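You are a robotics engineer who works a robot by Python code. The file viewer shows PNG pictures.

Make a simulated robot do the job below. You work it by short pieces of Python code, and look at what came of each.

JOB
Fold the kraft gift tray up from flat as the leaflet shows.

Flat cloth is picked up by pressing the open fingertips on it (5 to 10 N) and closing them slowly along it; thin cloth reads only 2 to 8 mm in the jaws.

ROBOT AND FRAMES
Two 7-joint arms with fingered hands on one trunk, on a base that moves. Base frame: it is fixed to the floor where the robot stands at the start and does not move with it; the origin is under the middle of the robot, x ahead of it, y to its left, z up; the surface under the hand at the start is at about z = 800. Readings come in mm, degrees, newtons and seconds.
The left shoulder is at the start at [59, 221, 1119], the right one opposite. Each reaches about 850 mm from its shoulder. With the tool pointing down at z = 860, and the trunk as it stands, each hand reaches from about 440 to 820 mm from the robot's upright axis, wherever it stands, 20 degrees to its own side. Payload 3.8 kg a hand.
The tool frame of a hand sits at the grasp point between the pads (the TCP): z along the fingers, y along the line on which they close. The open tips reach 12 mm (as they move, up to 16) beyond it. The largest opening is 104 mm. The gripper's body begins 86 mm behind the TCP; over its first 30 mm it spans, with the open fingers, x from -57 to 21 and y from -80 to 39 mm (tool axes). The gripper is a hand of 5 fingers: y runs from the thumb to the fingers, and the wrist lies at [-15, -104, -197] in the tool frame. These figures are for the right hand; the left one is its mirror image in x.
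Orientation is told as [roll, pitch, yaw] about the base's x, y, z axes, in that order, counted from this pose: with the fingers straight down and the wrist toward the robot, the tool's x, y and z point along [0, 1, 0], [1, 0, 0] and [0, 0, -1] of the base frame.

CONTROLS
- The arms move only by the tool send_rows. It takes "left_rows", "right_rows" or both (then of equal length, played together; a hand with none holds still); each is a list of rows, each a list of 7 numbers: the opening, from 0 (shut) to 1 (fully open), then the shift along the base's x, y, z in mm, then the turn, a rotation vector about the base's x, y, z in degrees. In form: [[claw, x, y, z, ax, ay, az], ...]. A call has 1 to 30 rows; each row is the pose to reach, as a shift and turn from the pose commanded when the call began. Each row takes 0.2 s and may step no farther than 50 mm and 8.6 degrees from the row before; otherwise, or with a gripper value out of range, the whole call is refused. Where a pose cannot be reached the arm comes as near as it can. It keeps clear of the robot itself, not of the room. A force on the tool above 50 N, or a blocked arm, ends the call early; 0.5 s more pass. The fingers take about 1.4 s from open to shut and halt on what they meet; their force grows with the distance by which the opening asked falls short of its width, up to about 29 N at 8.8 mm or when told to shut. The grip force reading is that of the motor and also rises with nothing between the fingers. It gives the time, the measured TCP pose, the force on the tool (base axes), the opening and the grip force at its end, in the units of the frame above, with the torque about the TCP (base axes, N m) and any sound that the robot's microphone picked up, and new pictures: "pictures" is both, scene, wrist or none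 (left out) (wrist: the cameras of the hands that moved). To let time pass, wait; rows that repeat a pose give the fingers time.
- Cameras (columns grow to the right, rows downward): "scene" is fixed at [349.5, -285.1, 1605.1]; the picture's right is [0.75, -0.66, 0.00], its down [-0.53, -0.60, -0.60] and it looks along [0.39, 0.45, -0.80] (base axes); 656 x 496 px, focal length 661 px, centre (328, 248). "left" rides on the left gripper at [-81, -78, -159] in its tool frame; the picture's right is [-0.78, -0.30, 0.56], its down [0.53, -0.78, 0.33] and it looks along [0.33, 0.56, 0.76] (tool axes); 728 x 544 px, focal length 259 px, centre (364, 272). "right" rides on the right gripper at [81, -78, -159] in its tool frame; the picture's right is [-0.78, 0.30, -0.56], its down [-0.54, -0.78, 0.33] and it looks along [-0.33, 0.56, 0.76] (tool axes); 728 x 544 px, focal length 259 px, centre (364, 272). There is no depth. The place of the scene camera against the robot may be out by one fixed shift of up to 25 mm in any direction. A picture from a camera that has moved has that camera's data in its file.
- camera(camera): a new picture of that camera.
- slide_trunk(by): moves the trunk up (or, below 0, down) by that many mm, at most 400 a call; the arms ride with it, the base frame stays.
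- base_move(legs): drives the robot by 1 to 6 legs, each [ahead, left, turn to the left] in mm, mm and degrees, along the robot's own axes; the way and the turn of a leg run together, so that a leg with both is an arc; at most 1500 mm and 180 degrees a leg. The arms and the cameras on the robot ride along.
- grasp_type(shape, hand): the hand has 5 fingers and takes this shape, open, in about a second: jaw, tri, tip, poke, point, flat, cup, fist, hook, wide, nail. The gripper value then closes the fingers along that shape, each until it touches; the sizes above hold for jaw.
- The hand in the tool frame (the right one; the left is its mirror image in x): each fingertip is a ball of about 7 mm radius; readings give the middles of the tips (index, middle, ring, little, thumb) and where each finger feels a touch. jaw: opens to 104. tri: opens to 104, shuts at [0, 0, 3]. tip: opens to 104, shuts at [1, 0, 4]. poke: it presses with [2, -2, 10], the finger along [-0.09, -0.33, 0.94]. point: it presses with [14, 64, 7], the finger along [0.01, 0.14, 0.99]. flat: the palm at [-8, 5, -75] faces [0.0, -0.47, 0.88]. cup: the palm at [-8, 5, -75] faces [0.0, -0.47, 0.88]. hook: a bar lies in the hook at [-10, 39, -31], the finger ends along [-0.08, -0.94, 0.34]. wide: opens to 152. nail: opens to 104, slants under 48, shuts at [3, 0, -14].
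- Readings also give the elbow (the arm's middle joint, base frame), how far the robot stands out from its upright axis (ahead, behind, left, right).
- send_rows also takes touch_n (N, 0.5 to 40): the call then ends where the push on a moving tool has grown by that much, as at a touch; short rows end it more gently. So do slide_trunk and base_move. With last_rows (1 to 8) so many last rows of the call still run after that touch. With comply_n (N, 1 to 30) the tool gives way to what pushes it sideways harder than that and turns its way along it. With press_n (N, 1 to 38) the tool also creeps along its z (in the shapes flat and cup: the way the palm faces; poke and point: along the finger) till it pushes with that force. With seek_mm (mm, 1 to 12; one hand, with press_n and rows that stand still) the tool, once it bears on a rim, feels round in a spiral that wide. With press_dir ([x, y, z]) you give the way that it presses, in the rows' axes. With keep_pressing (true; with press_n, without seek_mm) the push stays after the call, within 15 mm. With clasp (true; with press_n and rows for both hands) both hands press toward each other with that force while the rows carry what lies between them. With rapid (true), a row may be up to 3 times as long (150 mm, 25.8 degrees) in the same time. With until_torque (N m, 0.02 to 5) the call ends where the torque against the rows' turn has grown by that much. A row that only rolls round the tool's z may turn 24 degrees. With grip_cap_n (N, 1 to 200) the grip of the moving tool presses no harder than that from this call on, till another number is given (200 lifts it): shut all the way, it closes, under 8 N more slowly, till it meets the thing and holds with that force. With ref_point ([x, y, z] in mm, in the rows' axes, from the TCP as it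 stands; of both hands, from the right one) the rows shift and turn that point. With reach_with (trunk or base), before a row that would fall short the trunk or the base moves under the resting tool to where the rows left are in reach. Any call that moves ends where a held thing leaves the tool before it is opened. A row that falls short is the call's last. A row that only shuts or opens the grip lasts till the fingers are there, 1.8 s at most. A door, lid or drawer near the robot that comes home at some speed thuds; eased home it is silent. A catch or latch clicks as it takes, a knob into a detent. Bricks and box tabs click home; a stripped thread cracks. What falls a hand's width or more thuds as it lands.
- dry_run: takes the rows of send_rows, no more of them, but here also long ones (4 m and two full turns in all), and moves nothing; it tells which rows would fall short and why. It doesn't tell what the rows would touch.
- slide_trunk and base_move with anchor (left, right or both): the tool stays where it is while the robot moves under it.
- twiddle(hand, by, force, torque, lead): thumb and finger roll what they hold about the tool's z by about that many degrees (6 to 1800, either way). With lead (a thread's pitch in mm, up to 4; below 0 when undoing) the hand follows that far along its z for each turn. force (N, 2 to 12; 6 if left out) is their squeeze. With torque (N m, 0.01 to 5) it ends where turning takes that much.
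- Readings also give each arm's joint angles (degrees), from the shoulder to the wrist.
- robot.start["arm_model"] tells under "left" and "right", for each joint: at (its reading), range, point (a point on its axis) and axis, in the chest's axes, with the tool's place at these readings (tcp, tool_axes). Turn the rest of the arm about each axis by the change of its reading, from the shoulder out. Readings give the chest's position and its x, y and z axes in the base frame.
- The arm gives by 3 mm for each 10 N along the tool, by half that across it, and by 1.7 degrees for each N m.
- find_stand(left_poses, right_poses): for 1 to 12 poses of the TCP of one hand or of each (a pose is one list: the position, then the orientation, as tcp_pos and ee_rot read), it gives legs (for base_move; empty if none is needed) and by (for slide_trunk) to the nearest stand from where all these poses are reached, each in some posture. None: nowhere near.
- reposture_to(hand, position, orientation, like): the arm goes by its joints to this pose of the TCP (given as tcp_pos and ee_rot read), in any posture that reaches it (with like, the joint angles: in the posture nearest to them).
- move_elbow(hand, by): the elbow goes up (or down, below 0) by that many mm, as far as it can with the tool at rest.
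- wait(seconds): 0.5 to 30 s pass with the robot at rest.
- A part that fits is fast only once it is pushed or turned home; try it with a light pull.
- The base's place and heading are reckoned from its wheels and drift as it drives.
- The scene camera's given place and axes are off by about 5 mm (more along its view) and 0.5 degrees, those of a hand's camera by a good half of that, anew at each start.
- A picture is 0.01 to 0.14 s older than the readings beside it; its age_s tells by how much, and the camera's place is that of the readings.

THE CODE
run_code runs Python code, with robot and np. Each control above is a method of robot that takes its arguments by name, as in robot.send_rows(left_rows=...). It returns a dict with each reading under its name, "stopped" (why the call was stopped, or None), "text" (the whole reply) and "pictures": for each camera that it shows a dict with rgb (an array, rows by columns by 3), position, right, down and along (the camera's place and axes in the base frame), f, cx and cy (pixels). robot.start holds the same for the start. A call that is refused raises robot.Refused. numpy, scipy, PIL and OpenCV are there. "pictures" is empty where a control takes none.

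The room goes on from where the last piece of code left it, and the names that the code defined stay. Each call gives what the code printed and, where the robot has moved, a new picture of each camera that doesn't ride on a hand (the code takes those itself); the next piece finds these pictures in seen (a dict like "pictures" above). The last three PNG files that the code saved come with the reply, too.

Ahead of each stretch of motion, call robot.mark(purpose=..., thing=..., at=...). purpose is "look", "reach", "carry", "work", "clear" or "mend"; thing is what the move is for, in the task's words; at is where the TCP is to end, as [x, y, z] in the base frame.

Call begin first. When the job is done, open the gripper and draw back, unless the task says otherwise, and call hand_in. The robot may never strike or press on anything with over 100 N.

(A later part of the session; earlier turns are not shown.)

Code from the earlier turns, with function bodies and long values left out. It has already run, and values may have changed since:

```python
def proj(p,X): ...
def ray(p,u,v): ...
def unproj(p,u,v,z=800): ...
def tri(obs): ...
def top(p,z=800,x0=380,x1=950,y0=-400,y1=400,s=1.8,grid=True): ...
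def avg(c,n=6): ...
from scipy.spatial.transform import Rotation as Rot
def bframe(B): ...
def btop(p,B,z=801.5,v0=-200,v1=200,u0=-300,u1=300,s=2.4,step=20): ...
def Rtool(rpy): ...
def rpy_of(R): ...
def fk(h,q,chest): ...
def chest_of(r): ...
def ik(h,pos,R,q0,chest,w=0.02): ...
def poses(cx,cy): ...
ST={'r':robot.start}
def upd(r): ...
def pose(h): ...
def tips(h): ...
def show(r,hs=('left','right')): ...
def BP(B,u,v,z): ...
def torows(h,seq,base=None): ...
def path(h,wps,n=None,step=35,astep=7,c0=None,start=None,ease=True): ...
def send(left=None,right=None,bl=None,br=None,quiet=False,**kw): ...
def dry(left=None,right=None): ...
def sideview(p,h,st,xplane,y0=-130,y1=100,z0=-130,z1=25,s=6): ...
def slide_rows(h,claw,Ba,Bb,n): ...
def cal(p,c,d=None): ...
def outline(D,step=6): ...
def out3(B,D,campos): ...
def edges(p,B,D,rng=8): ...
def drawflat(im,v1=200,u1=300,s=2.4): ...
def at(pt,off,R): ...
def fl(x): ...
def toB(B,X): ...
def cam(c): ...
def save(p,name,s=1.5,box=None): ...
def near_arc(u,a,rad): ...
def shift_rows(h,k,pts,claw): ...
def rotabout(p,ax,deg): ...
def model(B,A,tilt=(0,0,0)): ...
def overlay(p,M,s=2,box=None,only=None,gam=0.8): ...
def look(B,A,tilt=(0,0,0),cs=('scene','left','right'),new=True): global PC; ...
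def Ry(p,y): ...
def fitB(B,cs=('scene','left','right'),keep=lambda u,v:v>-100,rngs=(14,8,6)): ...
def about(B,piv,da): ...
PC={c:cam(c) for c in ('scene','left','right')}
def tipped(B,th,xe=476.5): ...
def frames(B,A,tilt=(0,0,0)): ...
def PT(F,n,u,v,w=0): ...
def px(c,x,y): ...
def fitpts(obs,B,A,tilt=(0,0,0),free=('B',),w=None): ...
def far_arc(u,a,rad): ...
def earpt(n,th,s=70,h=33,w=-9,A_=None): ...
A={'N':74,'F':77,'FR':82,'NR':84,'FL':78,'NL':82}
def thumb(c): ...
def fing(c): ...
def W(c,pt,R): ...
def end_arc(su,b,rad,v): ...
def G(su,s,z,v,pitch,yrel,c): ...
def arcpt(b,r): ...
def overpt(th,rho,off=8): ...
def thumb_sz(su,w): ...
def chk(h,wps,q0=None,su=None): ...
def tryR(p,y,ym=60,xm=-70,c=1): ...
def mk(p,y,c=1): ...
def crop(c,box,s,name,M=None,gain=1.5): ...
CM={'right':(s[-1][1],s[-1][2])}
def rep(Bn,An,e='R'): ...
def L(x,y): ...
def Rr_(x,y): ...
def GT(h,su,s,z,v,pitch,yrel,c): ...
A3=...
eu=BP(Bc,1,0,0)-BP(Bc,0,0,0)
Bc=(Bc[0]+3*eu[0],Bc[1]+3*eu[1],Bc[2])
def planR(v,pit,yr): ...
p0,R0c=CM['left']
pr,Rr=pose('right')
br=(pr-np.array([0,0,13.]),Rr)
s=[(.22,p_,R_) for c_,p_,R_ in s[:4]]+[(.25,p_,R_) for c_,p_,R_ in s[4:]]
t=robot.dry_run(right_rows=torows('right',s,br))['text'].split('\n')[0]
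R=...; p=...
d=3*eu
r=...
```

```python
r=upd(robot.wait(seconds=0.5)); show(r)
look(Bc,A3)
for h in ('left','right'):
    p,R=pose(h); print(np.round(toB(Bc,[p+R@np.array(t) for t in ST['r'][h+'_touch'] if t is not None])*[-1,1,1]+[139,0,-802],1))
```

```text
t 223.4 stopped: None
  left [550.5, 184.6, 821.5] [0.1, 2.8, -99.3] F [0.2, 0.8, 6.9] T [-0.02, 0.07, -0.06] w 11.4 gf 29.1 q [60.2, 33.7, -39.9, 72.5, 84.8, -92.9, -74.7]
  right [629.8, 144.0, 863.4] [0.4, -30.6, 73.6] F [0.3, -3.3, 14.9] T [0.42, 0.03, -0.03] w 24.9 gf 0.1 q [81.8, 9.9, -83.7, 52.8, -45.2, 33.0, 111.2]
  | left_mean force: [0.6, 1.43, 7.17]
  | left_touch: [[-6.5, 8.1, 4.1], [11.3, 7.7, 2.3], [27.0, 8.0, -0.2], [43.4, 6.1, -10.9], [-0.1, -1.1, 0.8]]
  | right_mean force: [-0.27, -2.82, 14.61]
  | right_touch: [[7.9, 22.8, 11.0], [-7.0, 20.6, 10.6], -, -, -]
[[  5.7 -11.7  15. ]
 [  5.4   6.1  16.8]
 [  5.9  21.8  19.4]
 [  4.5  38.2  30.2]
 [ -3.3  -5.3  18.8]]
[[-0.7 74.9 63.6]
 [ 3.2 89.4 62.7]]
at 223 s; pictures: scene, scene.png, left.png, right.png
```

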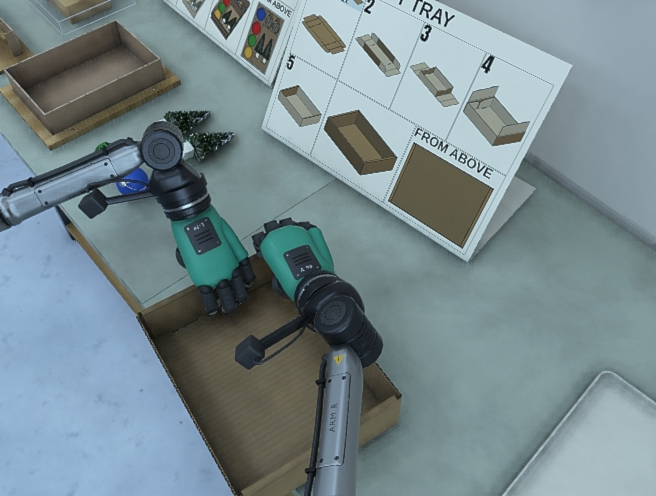

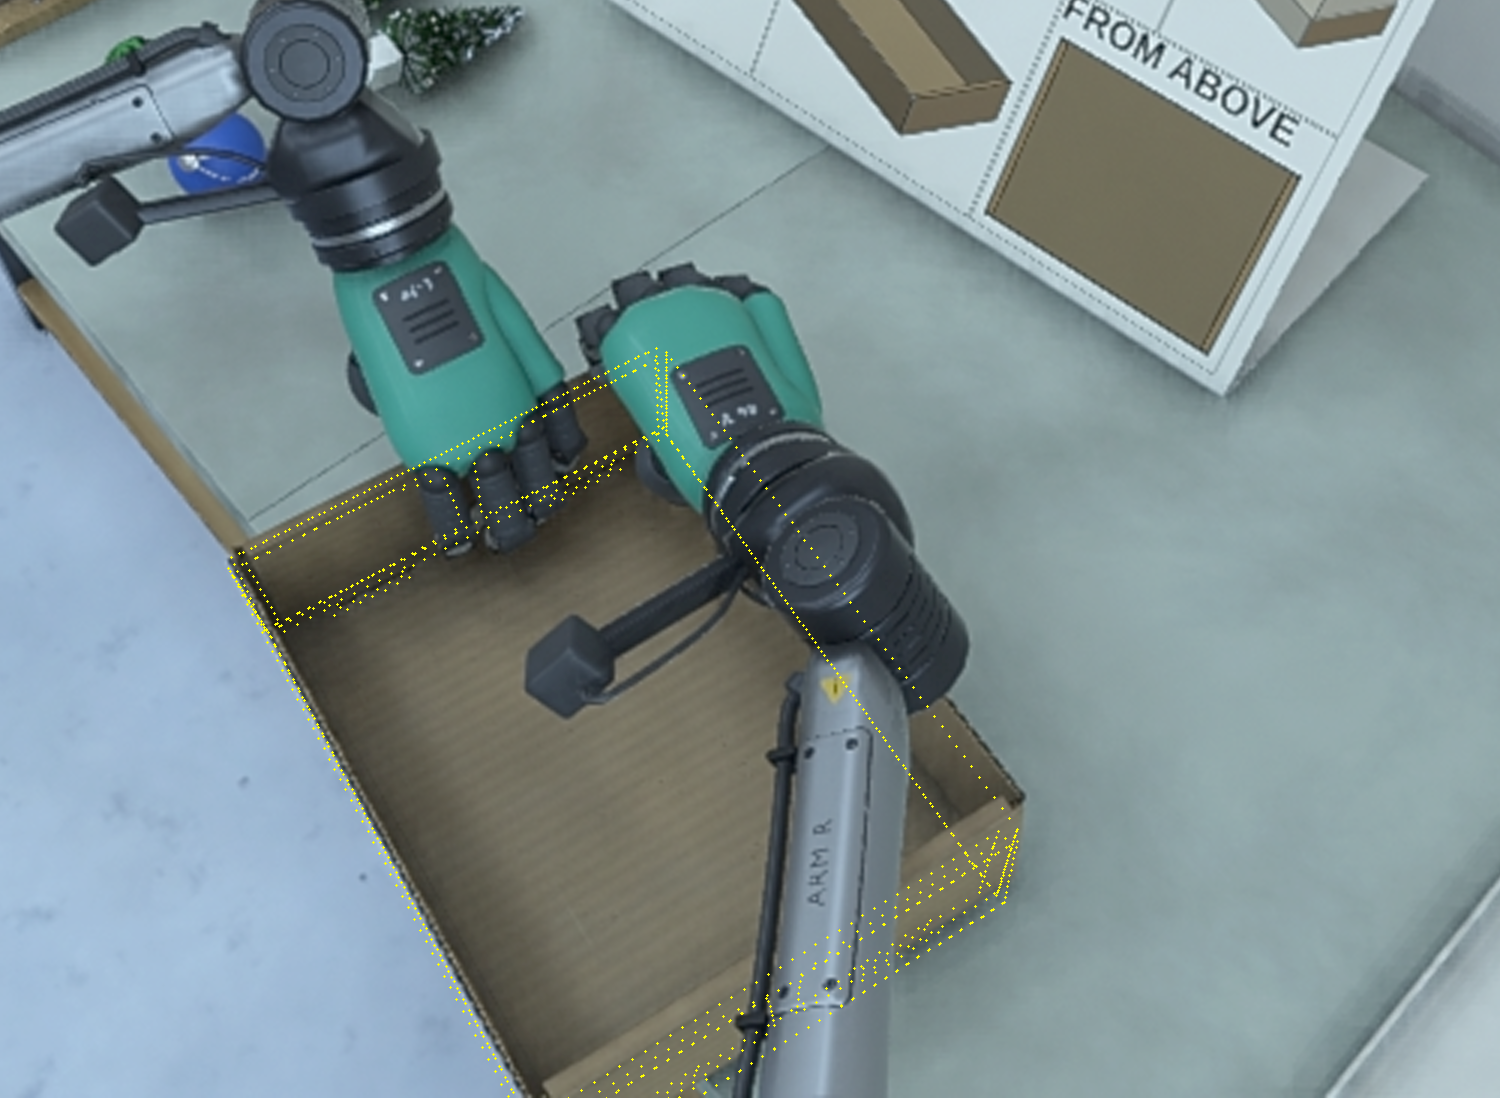

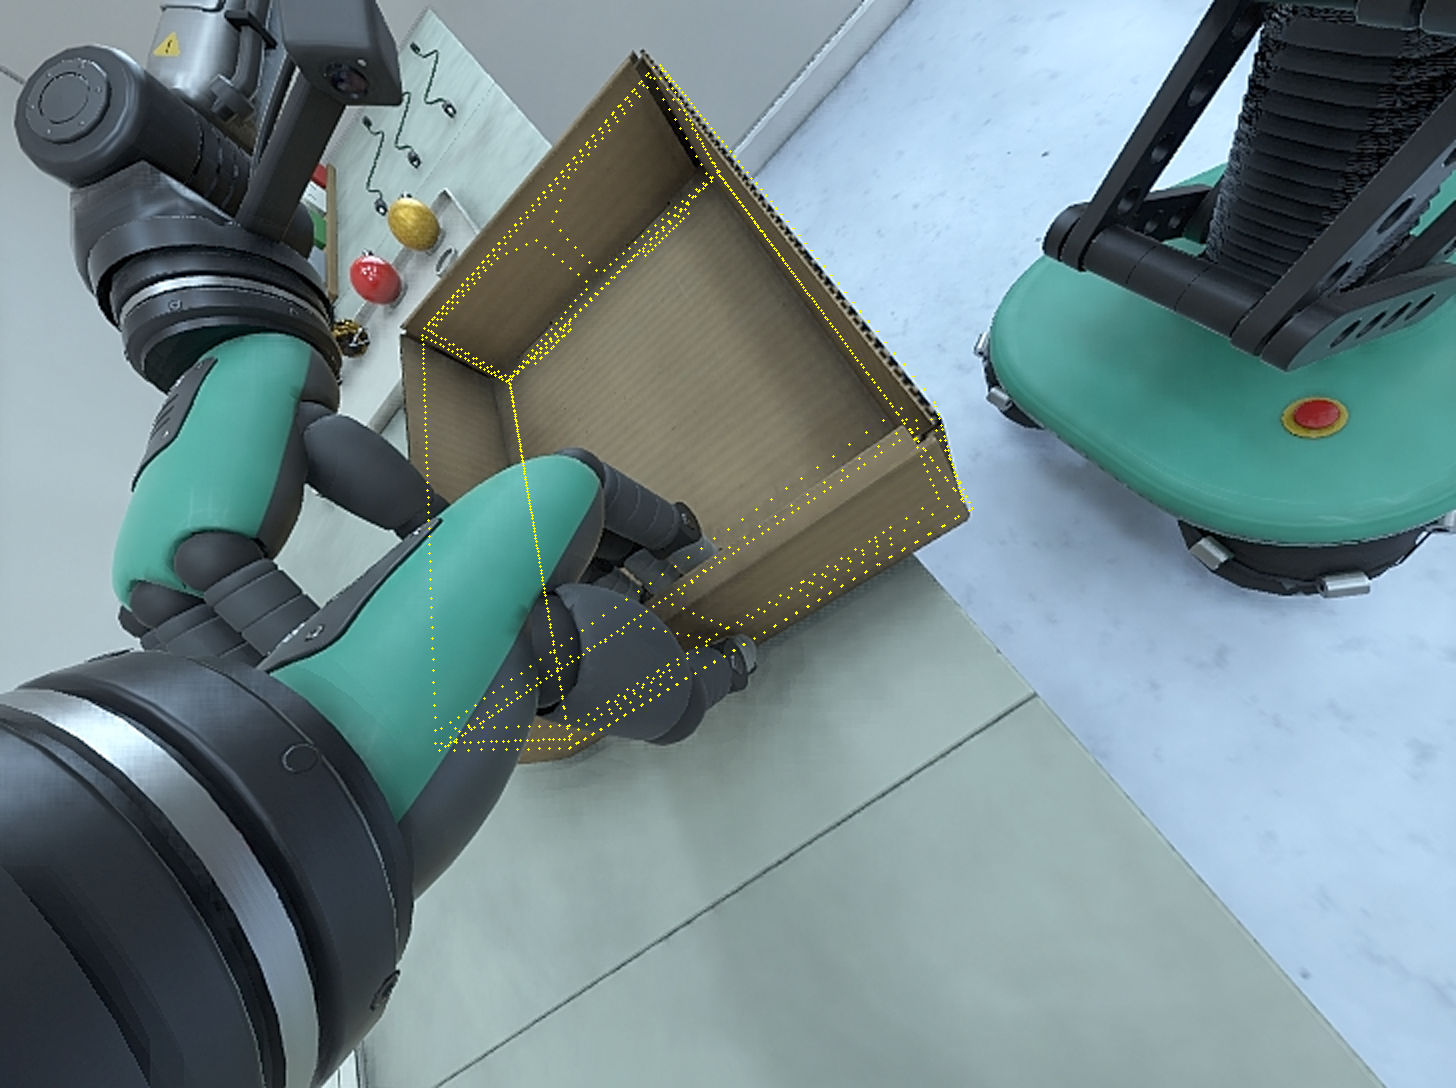

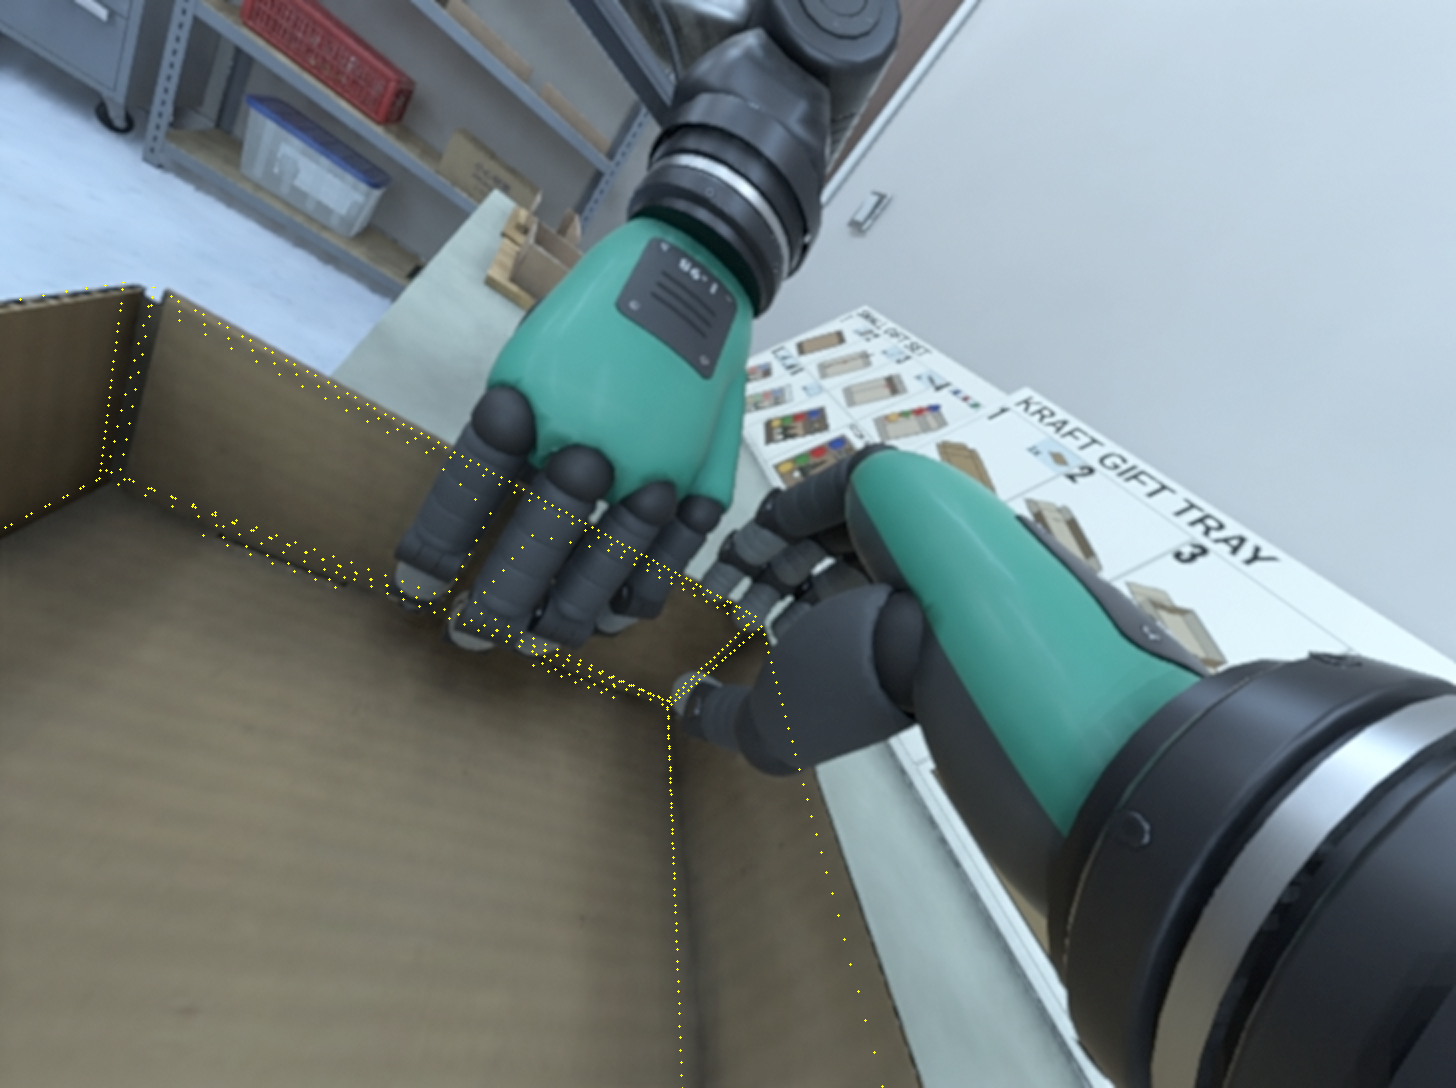

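```python
obs=[('scene','F',-135,164.2,1024,797),('scene','N',135,-164.2,232,560),('scene','R2',-209,-98.5,544,1082),('scene','R2',-209,98.5,1003,797),
('left','F',-135,164.2,402,337),('left','N',-135,-164.2,645,51),('left','N',135,-164.2,939,421),('left','L',139,-102.5,967,518),('left','L',202,-102.5,936,436),('left','L2',209,-98.5,904,425),
('right','N',135,-164.2,140,287),('right','L',202,-102.5,167,290),('right','L2',269,-95.4,128,489),('right','floor',130,-36,348,583),('right','floor',130,-73,220,534),('right','F',(135,164.2),(-135,164.2),915,1070)]
Bn,An,Tn=fitpts(obs,Bc,A3,free=('B','T','L','L1','L2'))
F=frames(Bn,An,Tn); Ti=np.linalg.inv(F['floor'])
loc=lambda X:(Ti@np.r_[X,1])[:3][[1,0,2]]*[-1,1,1]+[139,0,0]
for h in ('left','right'):
    p,R=pose(h); print(np.round([loc(p+R@np.array(t)) for t in ST['r'][h+'_touch'] if t is not None],1))
print('tips',np.round([loc(t) for t in tips('right')],1))
print('h1,h2,tip',np.round([loc(PT(F,'L',202,0)),loc(PT(F,'L2',209,0)),loc(PT(F,'L2',273,0))],1), 'right end z',PT(F,'floor',-139,0)[2],'left end z',PT(F,'floor',139,0)[2])
look(Bn,An,Tn,new=False,cs=('left','right'))
crop('left',(420,190,500,270),12,'a.png',gain=1.6)
```

```text
B [537.5  46.9  -8.4] A {'N': 86.2, 'F': 86.3, 'FR': 90.0, 'NR': 90.0, 'FL': 90.0, 'NL': 90.0, 'L': 90.3, 'R': 90.0, 'R1': 88.0, 'R2': 91.0, 'L1': 77.9, 'L2': 99.4} tilt [-2.3 -0.3  5.1] rms 0.68 max 2.6
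[[  9.2 -13.9  15.3]
 [  9.2   3.9  17. ]
 [ 10.   19.6  19.4]
 [  9.3  36.   30.2]
 [  0.4  -7.4  19.3]]
[[ 5.8 72.9 63.6]
 [ 9.9 87.4 62.5]]
tips [[  9.1  73.9  68.6]
 [ 15.3  90.9  66.4]
 [ 19.4 106.4  70.7]
 [ 25.3 121.1  81.6]
 [ 47.3  74.9  46.4]]
h1,h2,tip [[ 0.3  0.  63. ]
 [ 7.1  0.  64.4]
 [ 9.9  0.   0.5]] right end z 812.7852161450934 left end z 801.4476120808534
at 223 s; pictures: left.png, right.png, a.png
```

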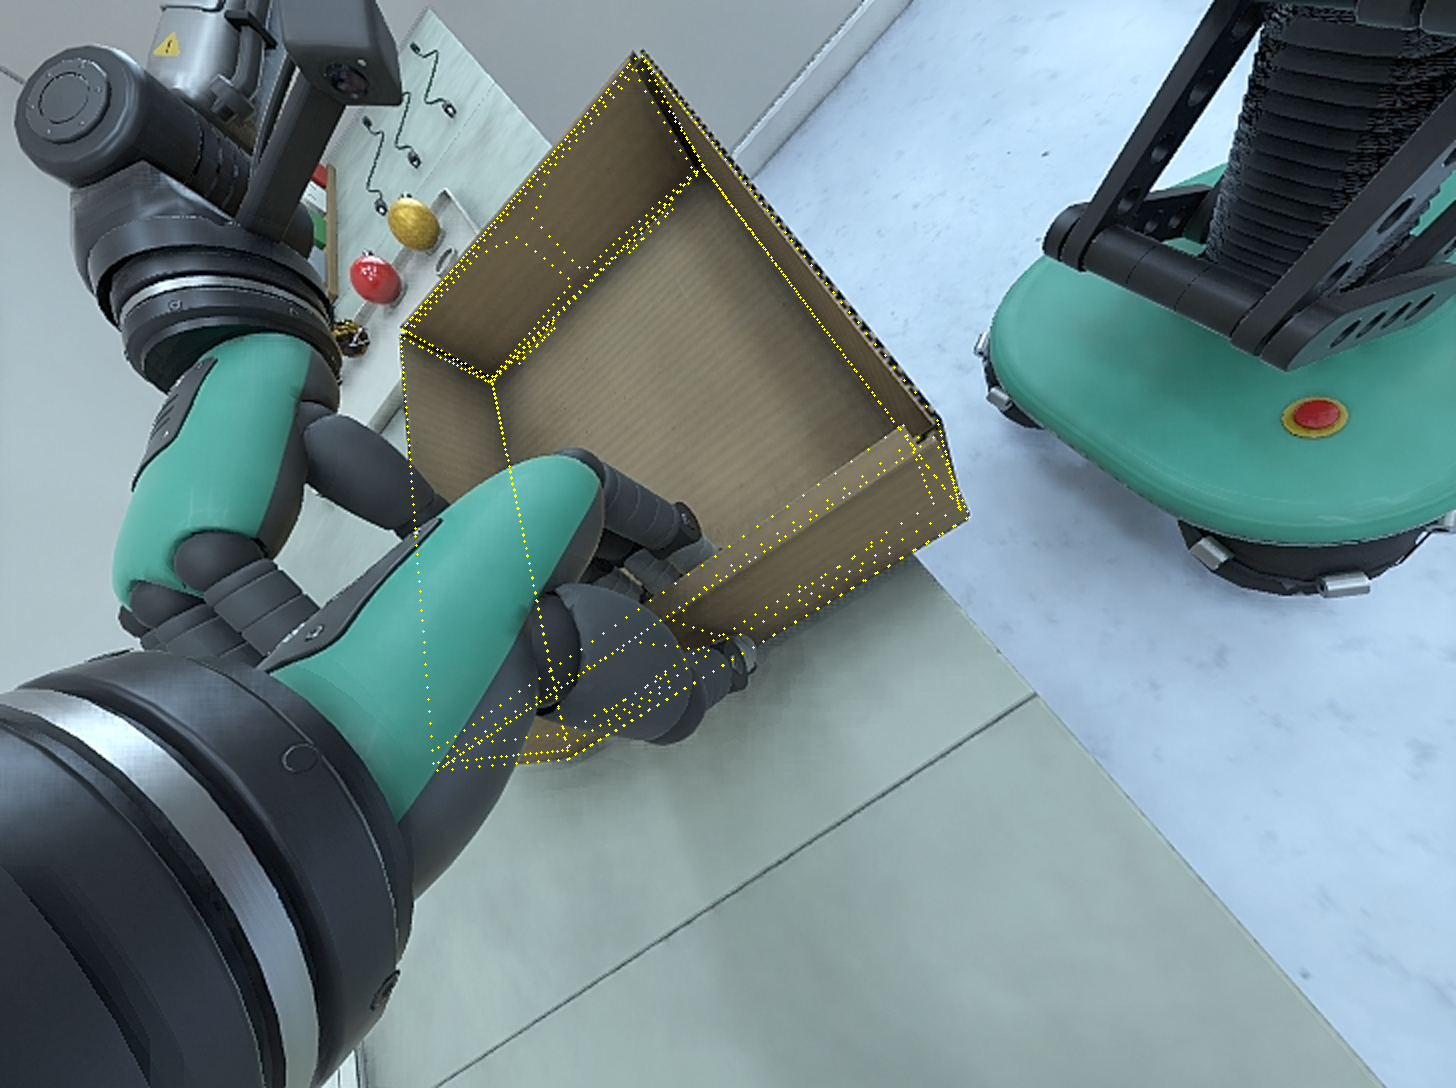

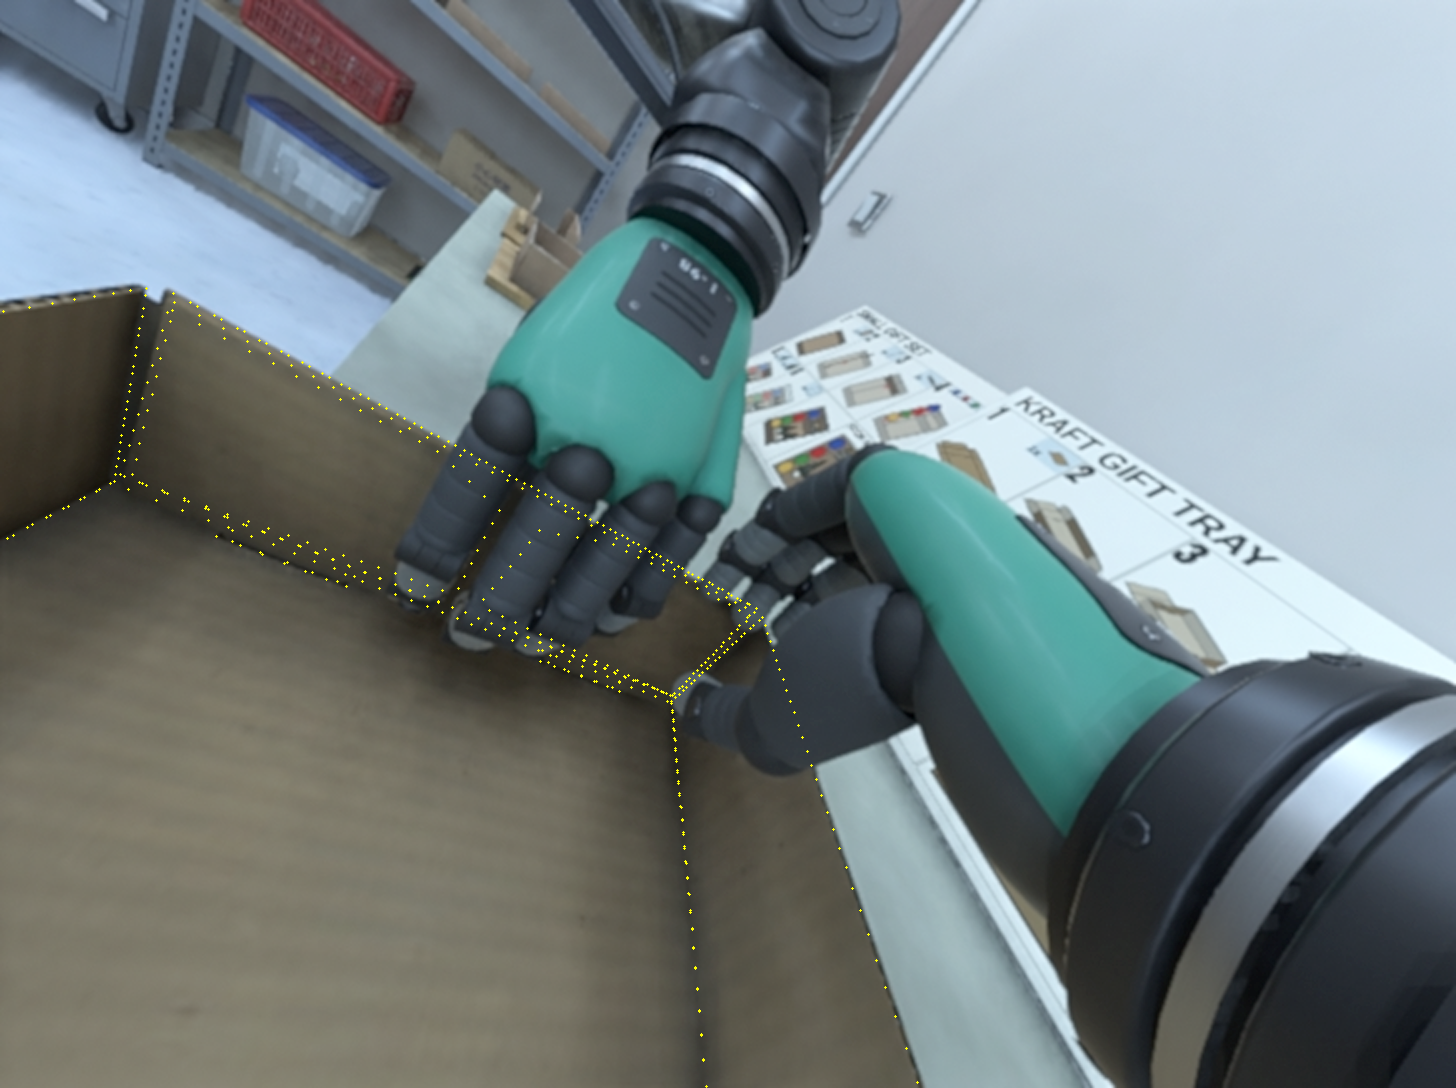

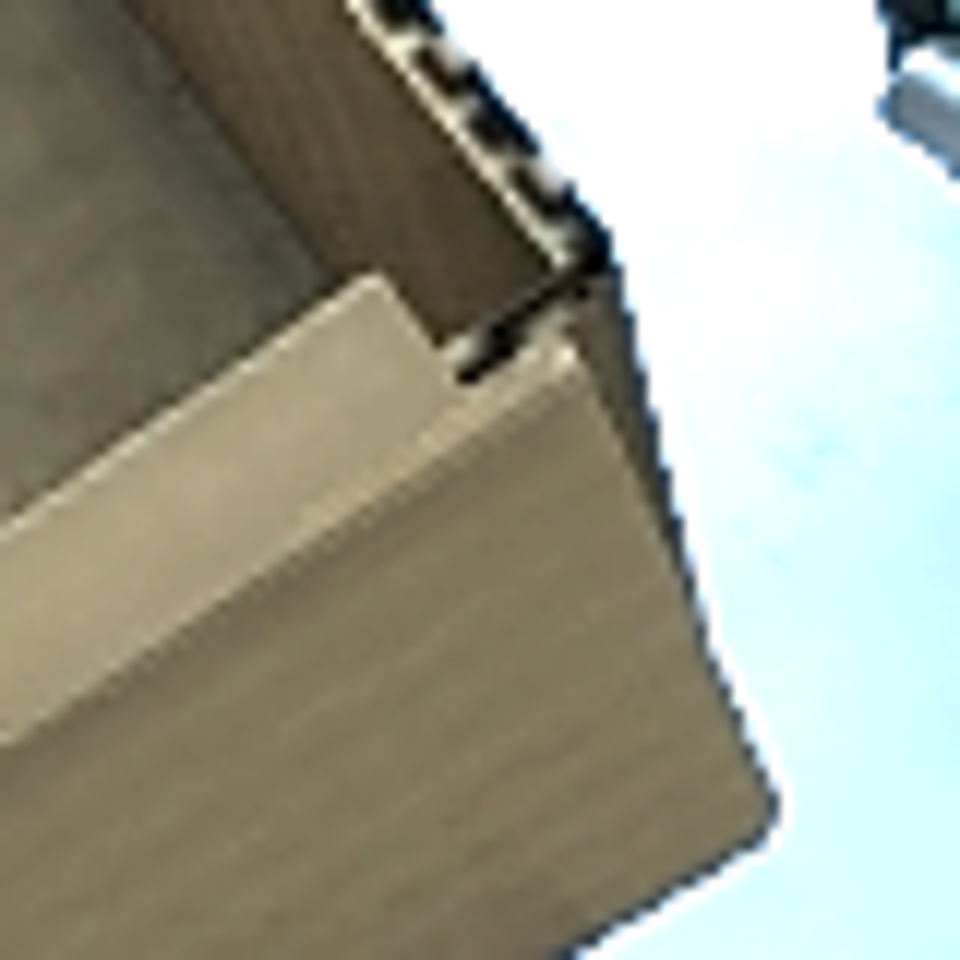

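```python
robot.mark(purpose='work',thing='press the top of the left inner wall down, tabs into their slots',at=fl(pose('left')[0]))
r=upd(robot.send_rows(left_rows=[[0,0,0,0,0,0,0]]*3,grip_cap_n=13)); show(r)
```

```text
t 224.5 stopped: None
  left [549.5, 183.8, 820.2] [0.2, 2.8, -99.4] F [-1.1, -0.8, 6.5] T [0.0, -0.01, -0.01] w 13.1 gf 13.4 q [60.1, 33.7, -39.9, 72.7, 84.8, -92.8, -74.6]
  right [629.7, 144.0, 864.4] [0.4, -30.7, 73.6] F [0.9, -1.9, 15.0] T [0.38, -0.01, -0.11] w 26.6 gf 0.0 q [81.8, 9.9, -83.7, 52.9, -45.2, 32.9, 111.3]
  | left_mean force: [-0.42, -0.32, 6.22]
  | left_touch: [[-4.8, 8.4, 3.9], [10.5, 8.3, 2.2], [26.6, 6.8, -0.1], [41.9, 6.8, -11.9], [-0.3, -2.4, 0.9]]
  | right_mean force: [0.5, -1.93, 15.22]
  | right_touch: [[9.0, 21.9, 10.8], [-6.7, 20.0, 10.0], -, -, -]
  | left joints allow a turn about the tool's z of: [90.0, -160.0]
  | heard: click, click
at 225 s; pictures: scene
```

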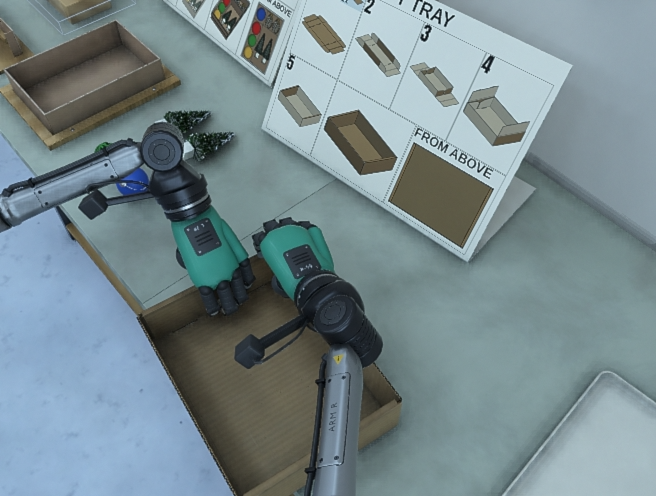

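```python
Bc=(Bn[0]-1,Bn[1]-2,Bn[2]-0.3)
pr,Rr=pose('right'); br=(pr-np.array([0,0,8.]),Rr)
R1=[(.25,pr-eu*2+[0,0,-3],Rr),(.25,pr-eu*4+[0,0,4],Rr)]
R1+=path('right',[(.3,pr-eu*15+[0,0,45],Rr),(.5,np.array([570,0,960.]),Ry(-30,76)),(.6,np.array([490,-240,980.]),Ry(-30,76))],c0=.25,start=R1[-1][1:],step=32)
robot.mark(purpose='clear',thing='right hand away from the tray',at=fl(R1[-1][1]))
t=robot.dry_run(right_rows=torows('right',R1,br))['text'].split('\n')[0]; print(len(R1),t)
pl,Rl=pose('left'); bl=(pl-np.array([0,0,3.]),Rl)
Bt=(642,55,6)
ul,vl,_=toB(Bc,pl)
L1=[]
n=12
for i in range(1,n+1):
    f=0.5-0.5*np.cos(np.pi*max(0,i-1)/(n-1)); B=tuple(np.array(Bc)+(np.array(Bt)-Bc)*f)
    up=min(1,i/2,(n-i)/2)
    e=BP(B,1,0,0)-BP(B,0,0,0)
    L1.append((0,BP(B,ul,vl,pl[2]+4.5*up),Rot.from_rotvec(e*np.radians(1.2*up)).as_matrix()@Rot.from_euler('z',B[2]-Bc[2],degrees=True).as_matrix()@Rl))
print(robot.dry_run(left_rows=torows('left',L1,bl))['text'].split('\n')[0]); print(np.round(L1[-1][1]))
if 'every row' in t:
    r=send(right=R1,br=br)
    A.update(L=90,L1=88,L2=91,NL=90,FL=90)
    look(Bc,A)
```

```text
16 every row is in reach
every row is in reach
[619. 193. 820.]
t 228.4 stopped: None
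  left [550.7, 182.2, 821.0] [-0.1, 2.8, -99.4] F [-0.5, -1.1, 7.0] T [-0.02, 0.01, -0.09] w 11.6 gf 13.6 q [60.2, 33.7, -39.9, 72.8, 84.8, -92.9, -74.6]
  right [489.5, -241.7, 977.2] [0.0, -28.6, 76.3] F [-0.4, -0.7, 0.5] T [-0.02, 0.01, 0.0] w 62.2 gf 0.1 q [85.2, 79.1, -77.1, 98.1, -30.6, 60.3, 103.8]
  | left_touch: [[-5.7, 7.9, 3.6], [10.1, 7.4, 1.3], [25.7, 8.1, 0.0], [43.5, 7.5, -12.1], [-0.1, -1.4, 0.7]]
  | right joints allow a turn about the tool's z of: [40.0, -300.0]
at 228 s; pictures: scene, scene.png, left.png, right.png
```

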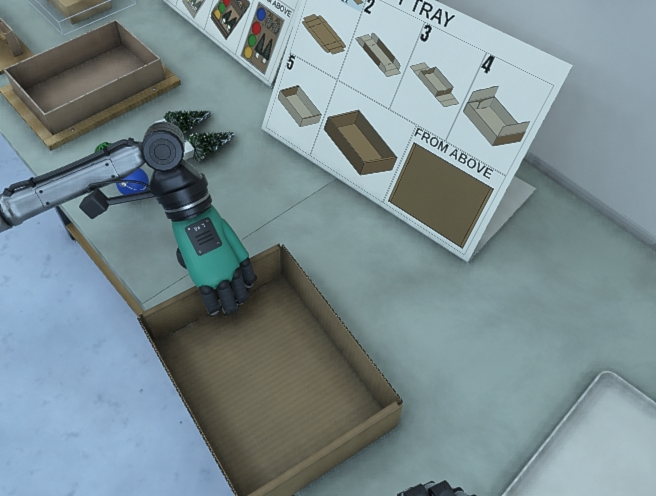

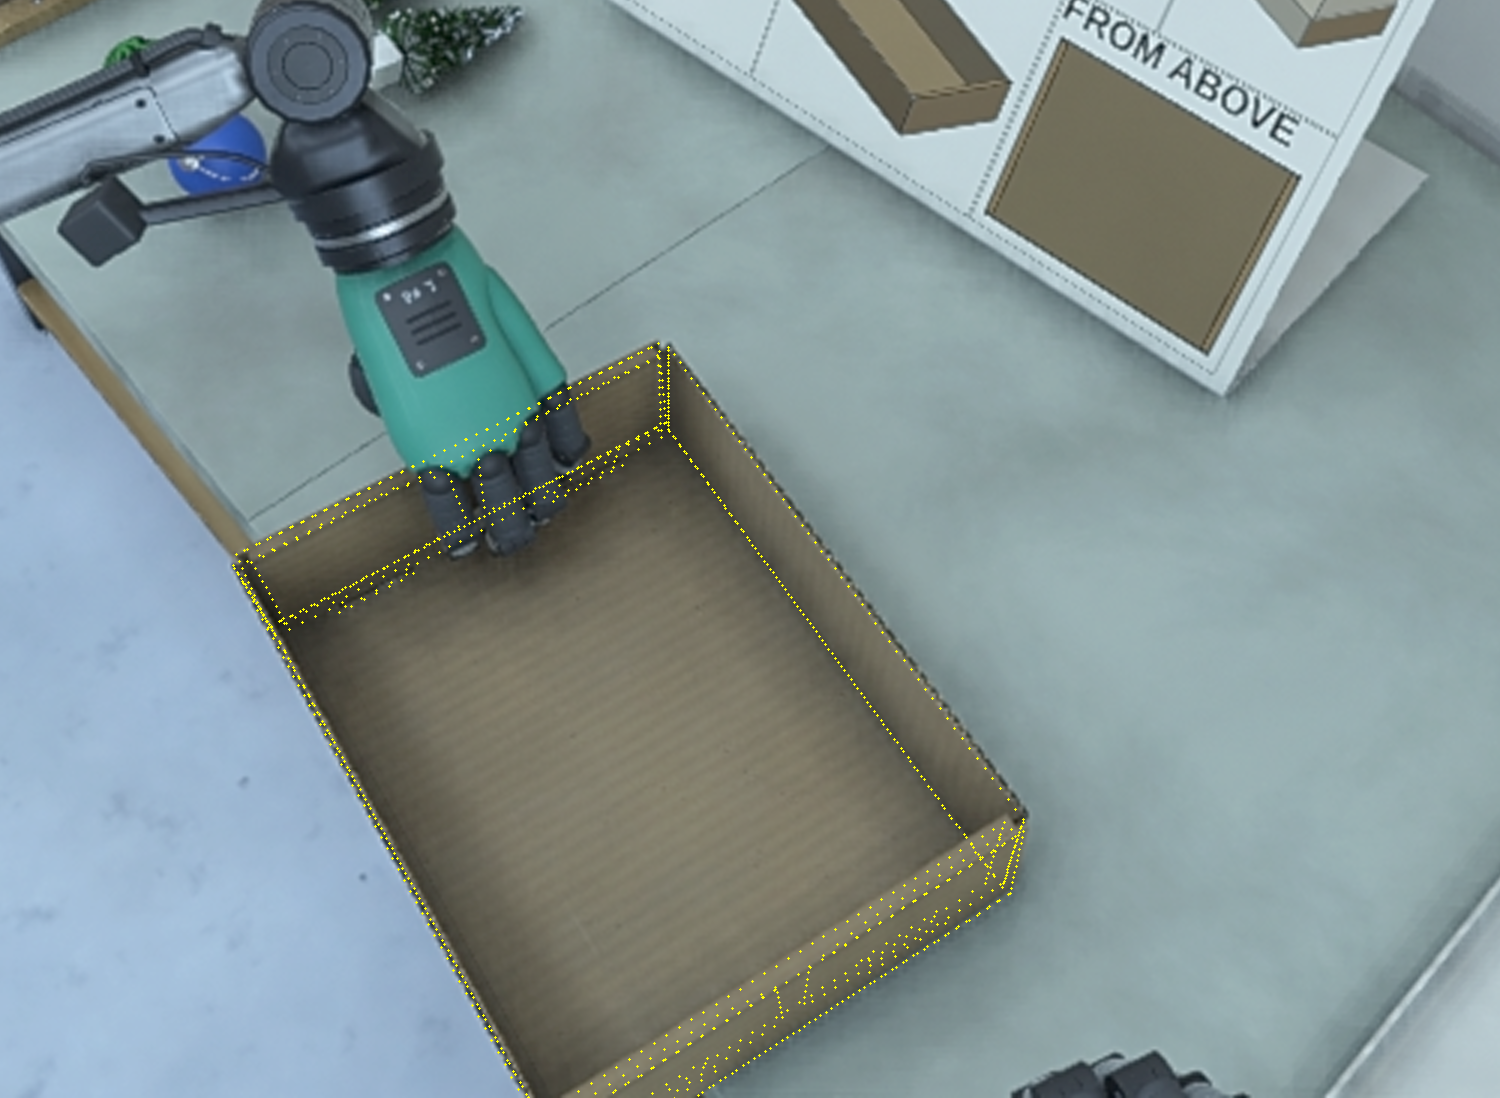

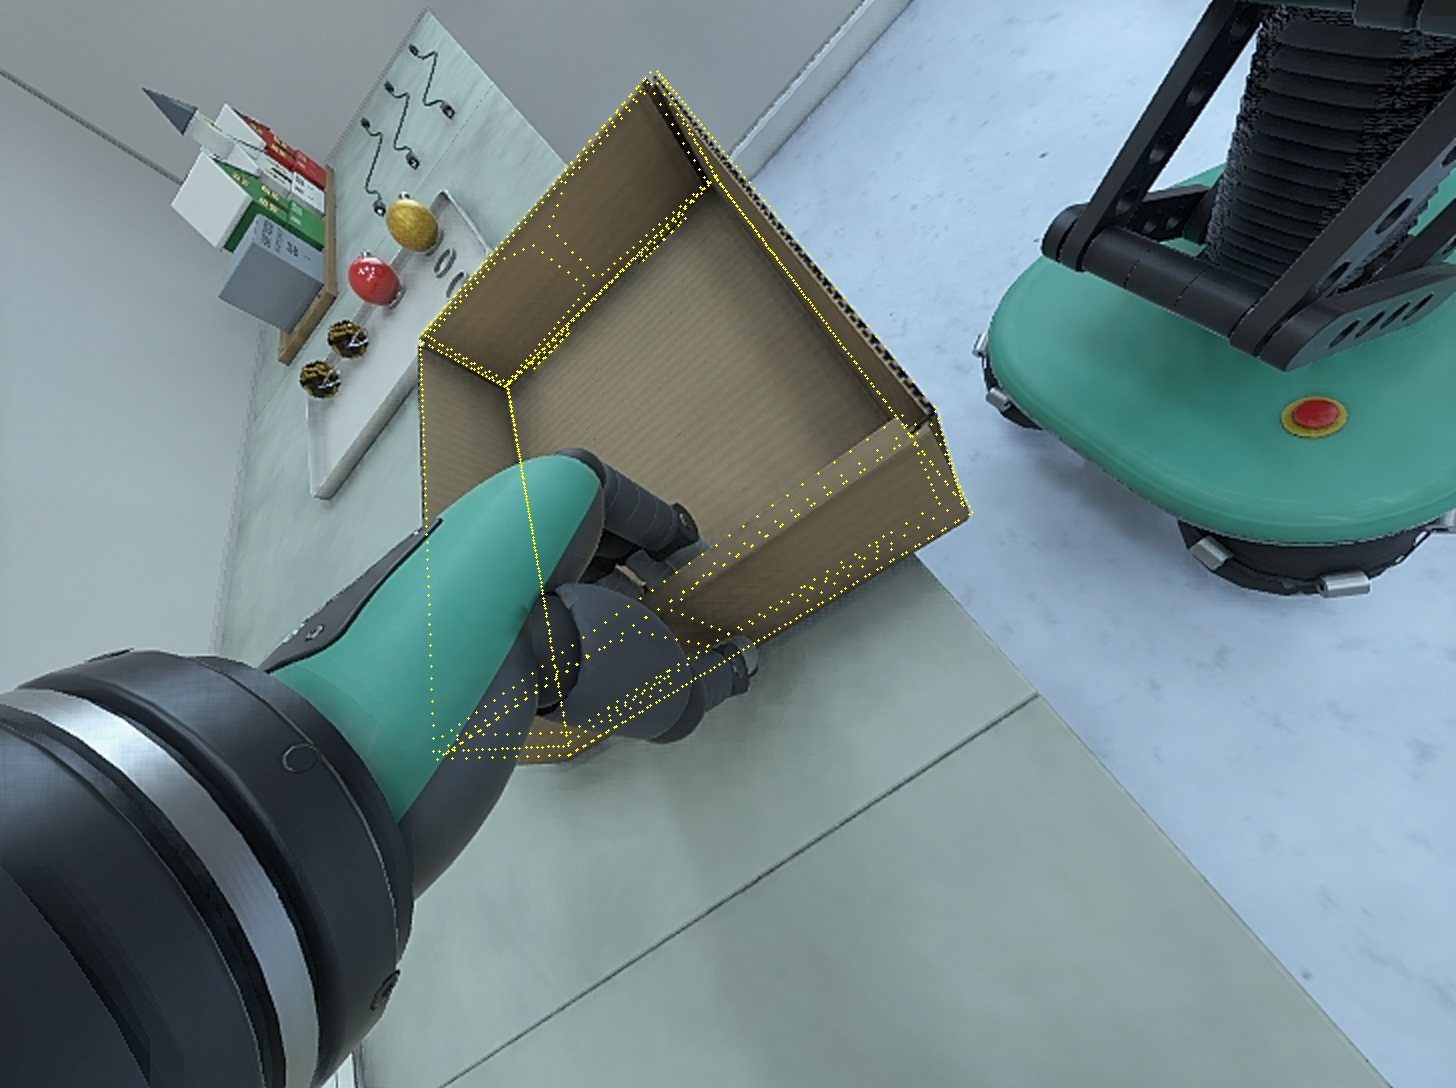

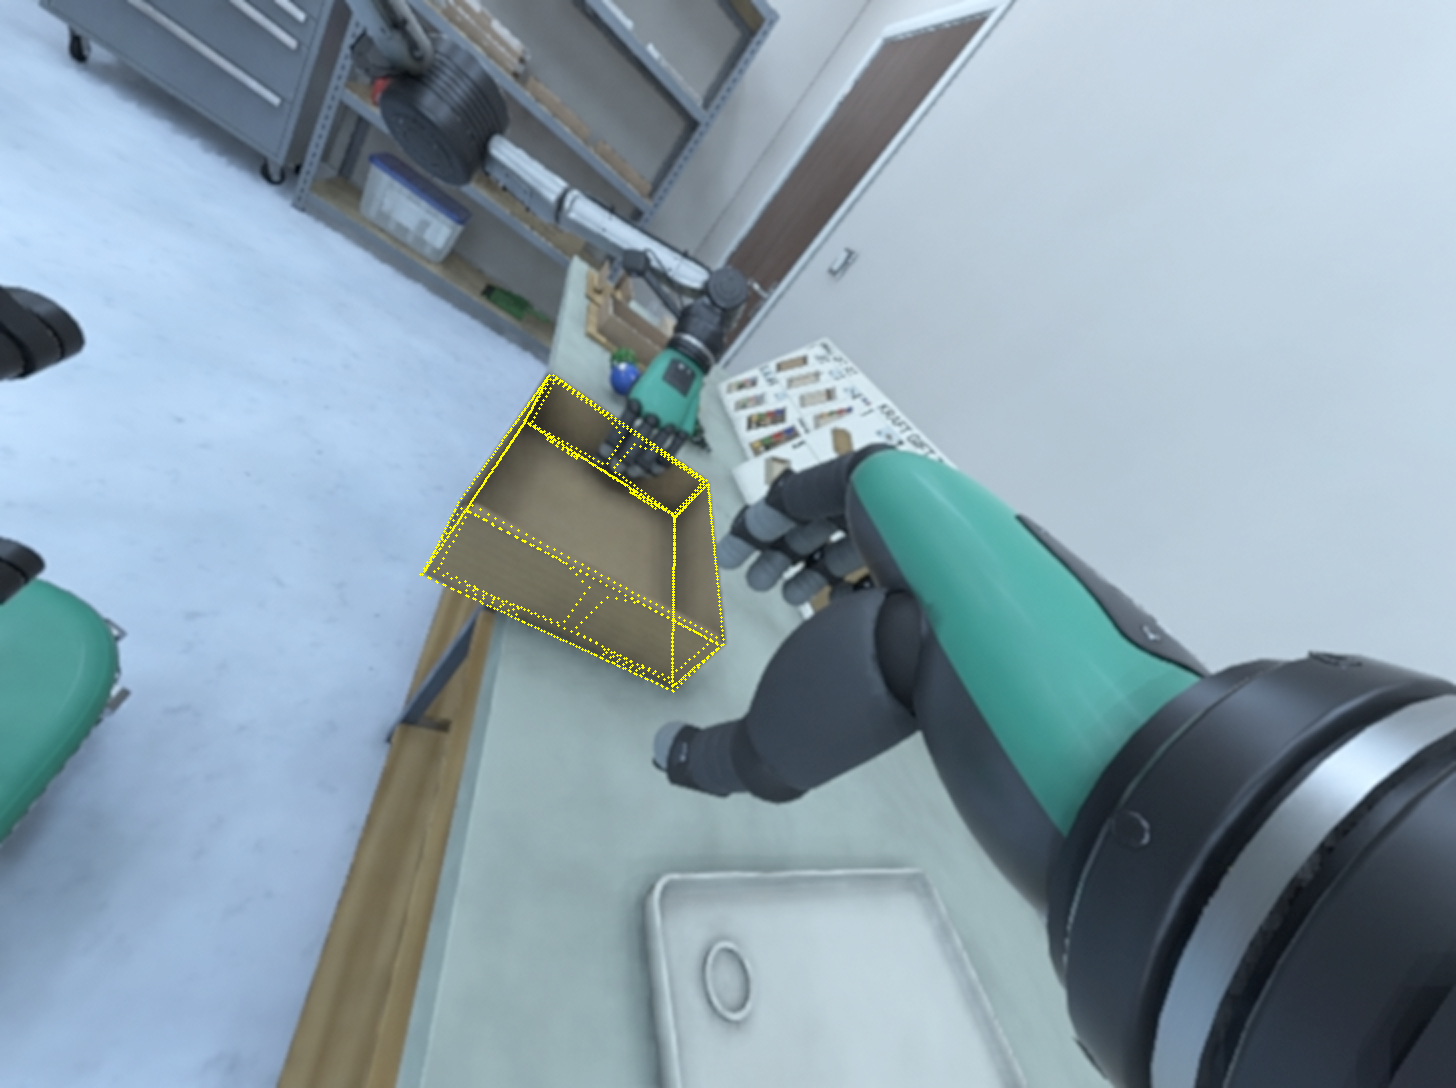

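```python
print(CM['left'][0],pose('left')[0])
bl=(np.array([*pl[:2],820.5-4]),Rl)
robot.mark(purpose='carry',thing='folded gift tray back onto the table',at=fl(L1[-1][1]))
r=send(left=L1,bl=bl,grip_cap_n=20)
look(Bt,A)
```

```text
[547.57155215 184.29838092 814.68978015] [550.7 182.2 821. ]
t 231.2 stopped: None
  left [619.6, 192.8, 822.3] [-0.3, 2.9, -84.6] F [-1.4, -0.9, 3.3] T [-0.03, 0.04, -0.05] w 10.5 gf 19.7 q [68.3, 26.2, -40.0, 53.5, 79.5, -87.1, -71.6]
  right [489.7, -241.4, 977.2] [0.0, -28.6, 76.3] F [-0.5, -0.7, 0.5] T [0.0, 0.0, 0.01] w 62.2 gf 0.0 q [85.3, 79.0, -77.1, 98.1, -30.6, 60.3, 103.8]
  | left_touch: [[-6.1, 8.6, 4.1], [9.4, 7.5, 1.8], [25.7, 6.6, -0.8], [41.3, 6.5, -12.1], [0.9, -1.0, 0.8]]
  | left joints allow a turn about the tool's z of: [20.0, -200.0]
at 231 s; pictures: scene, scene.png, left.png, right.png
```

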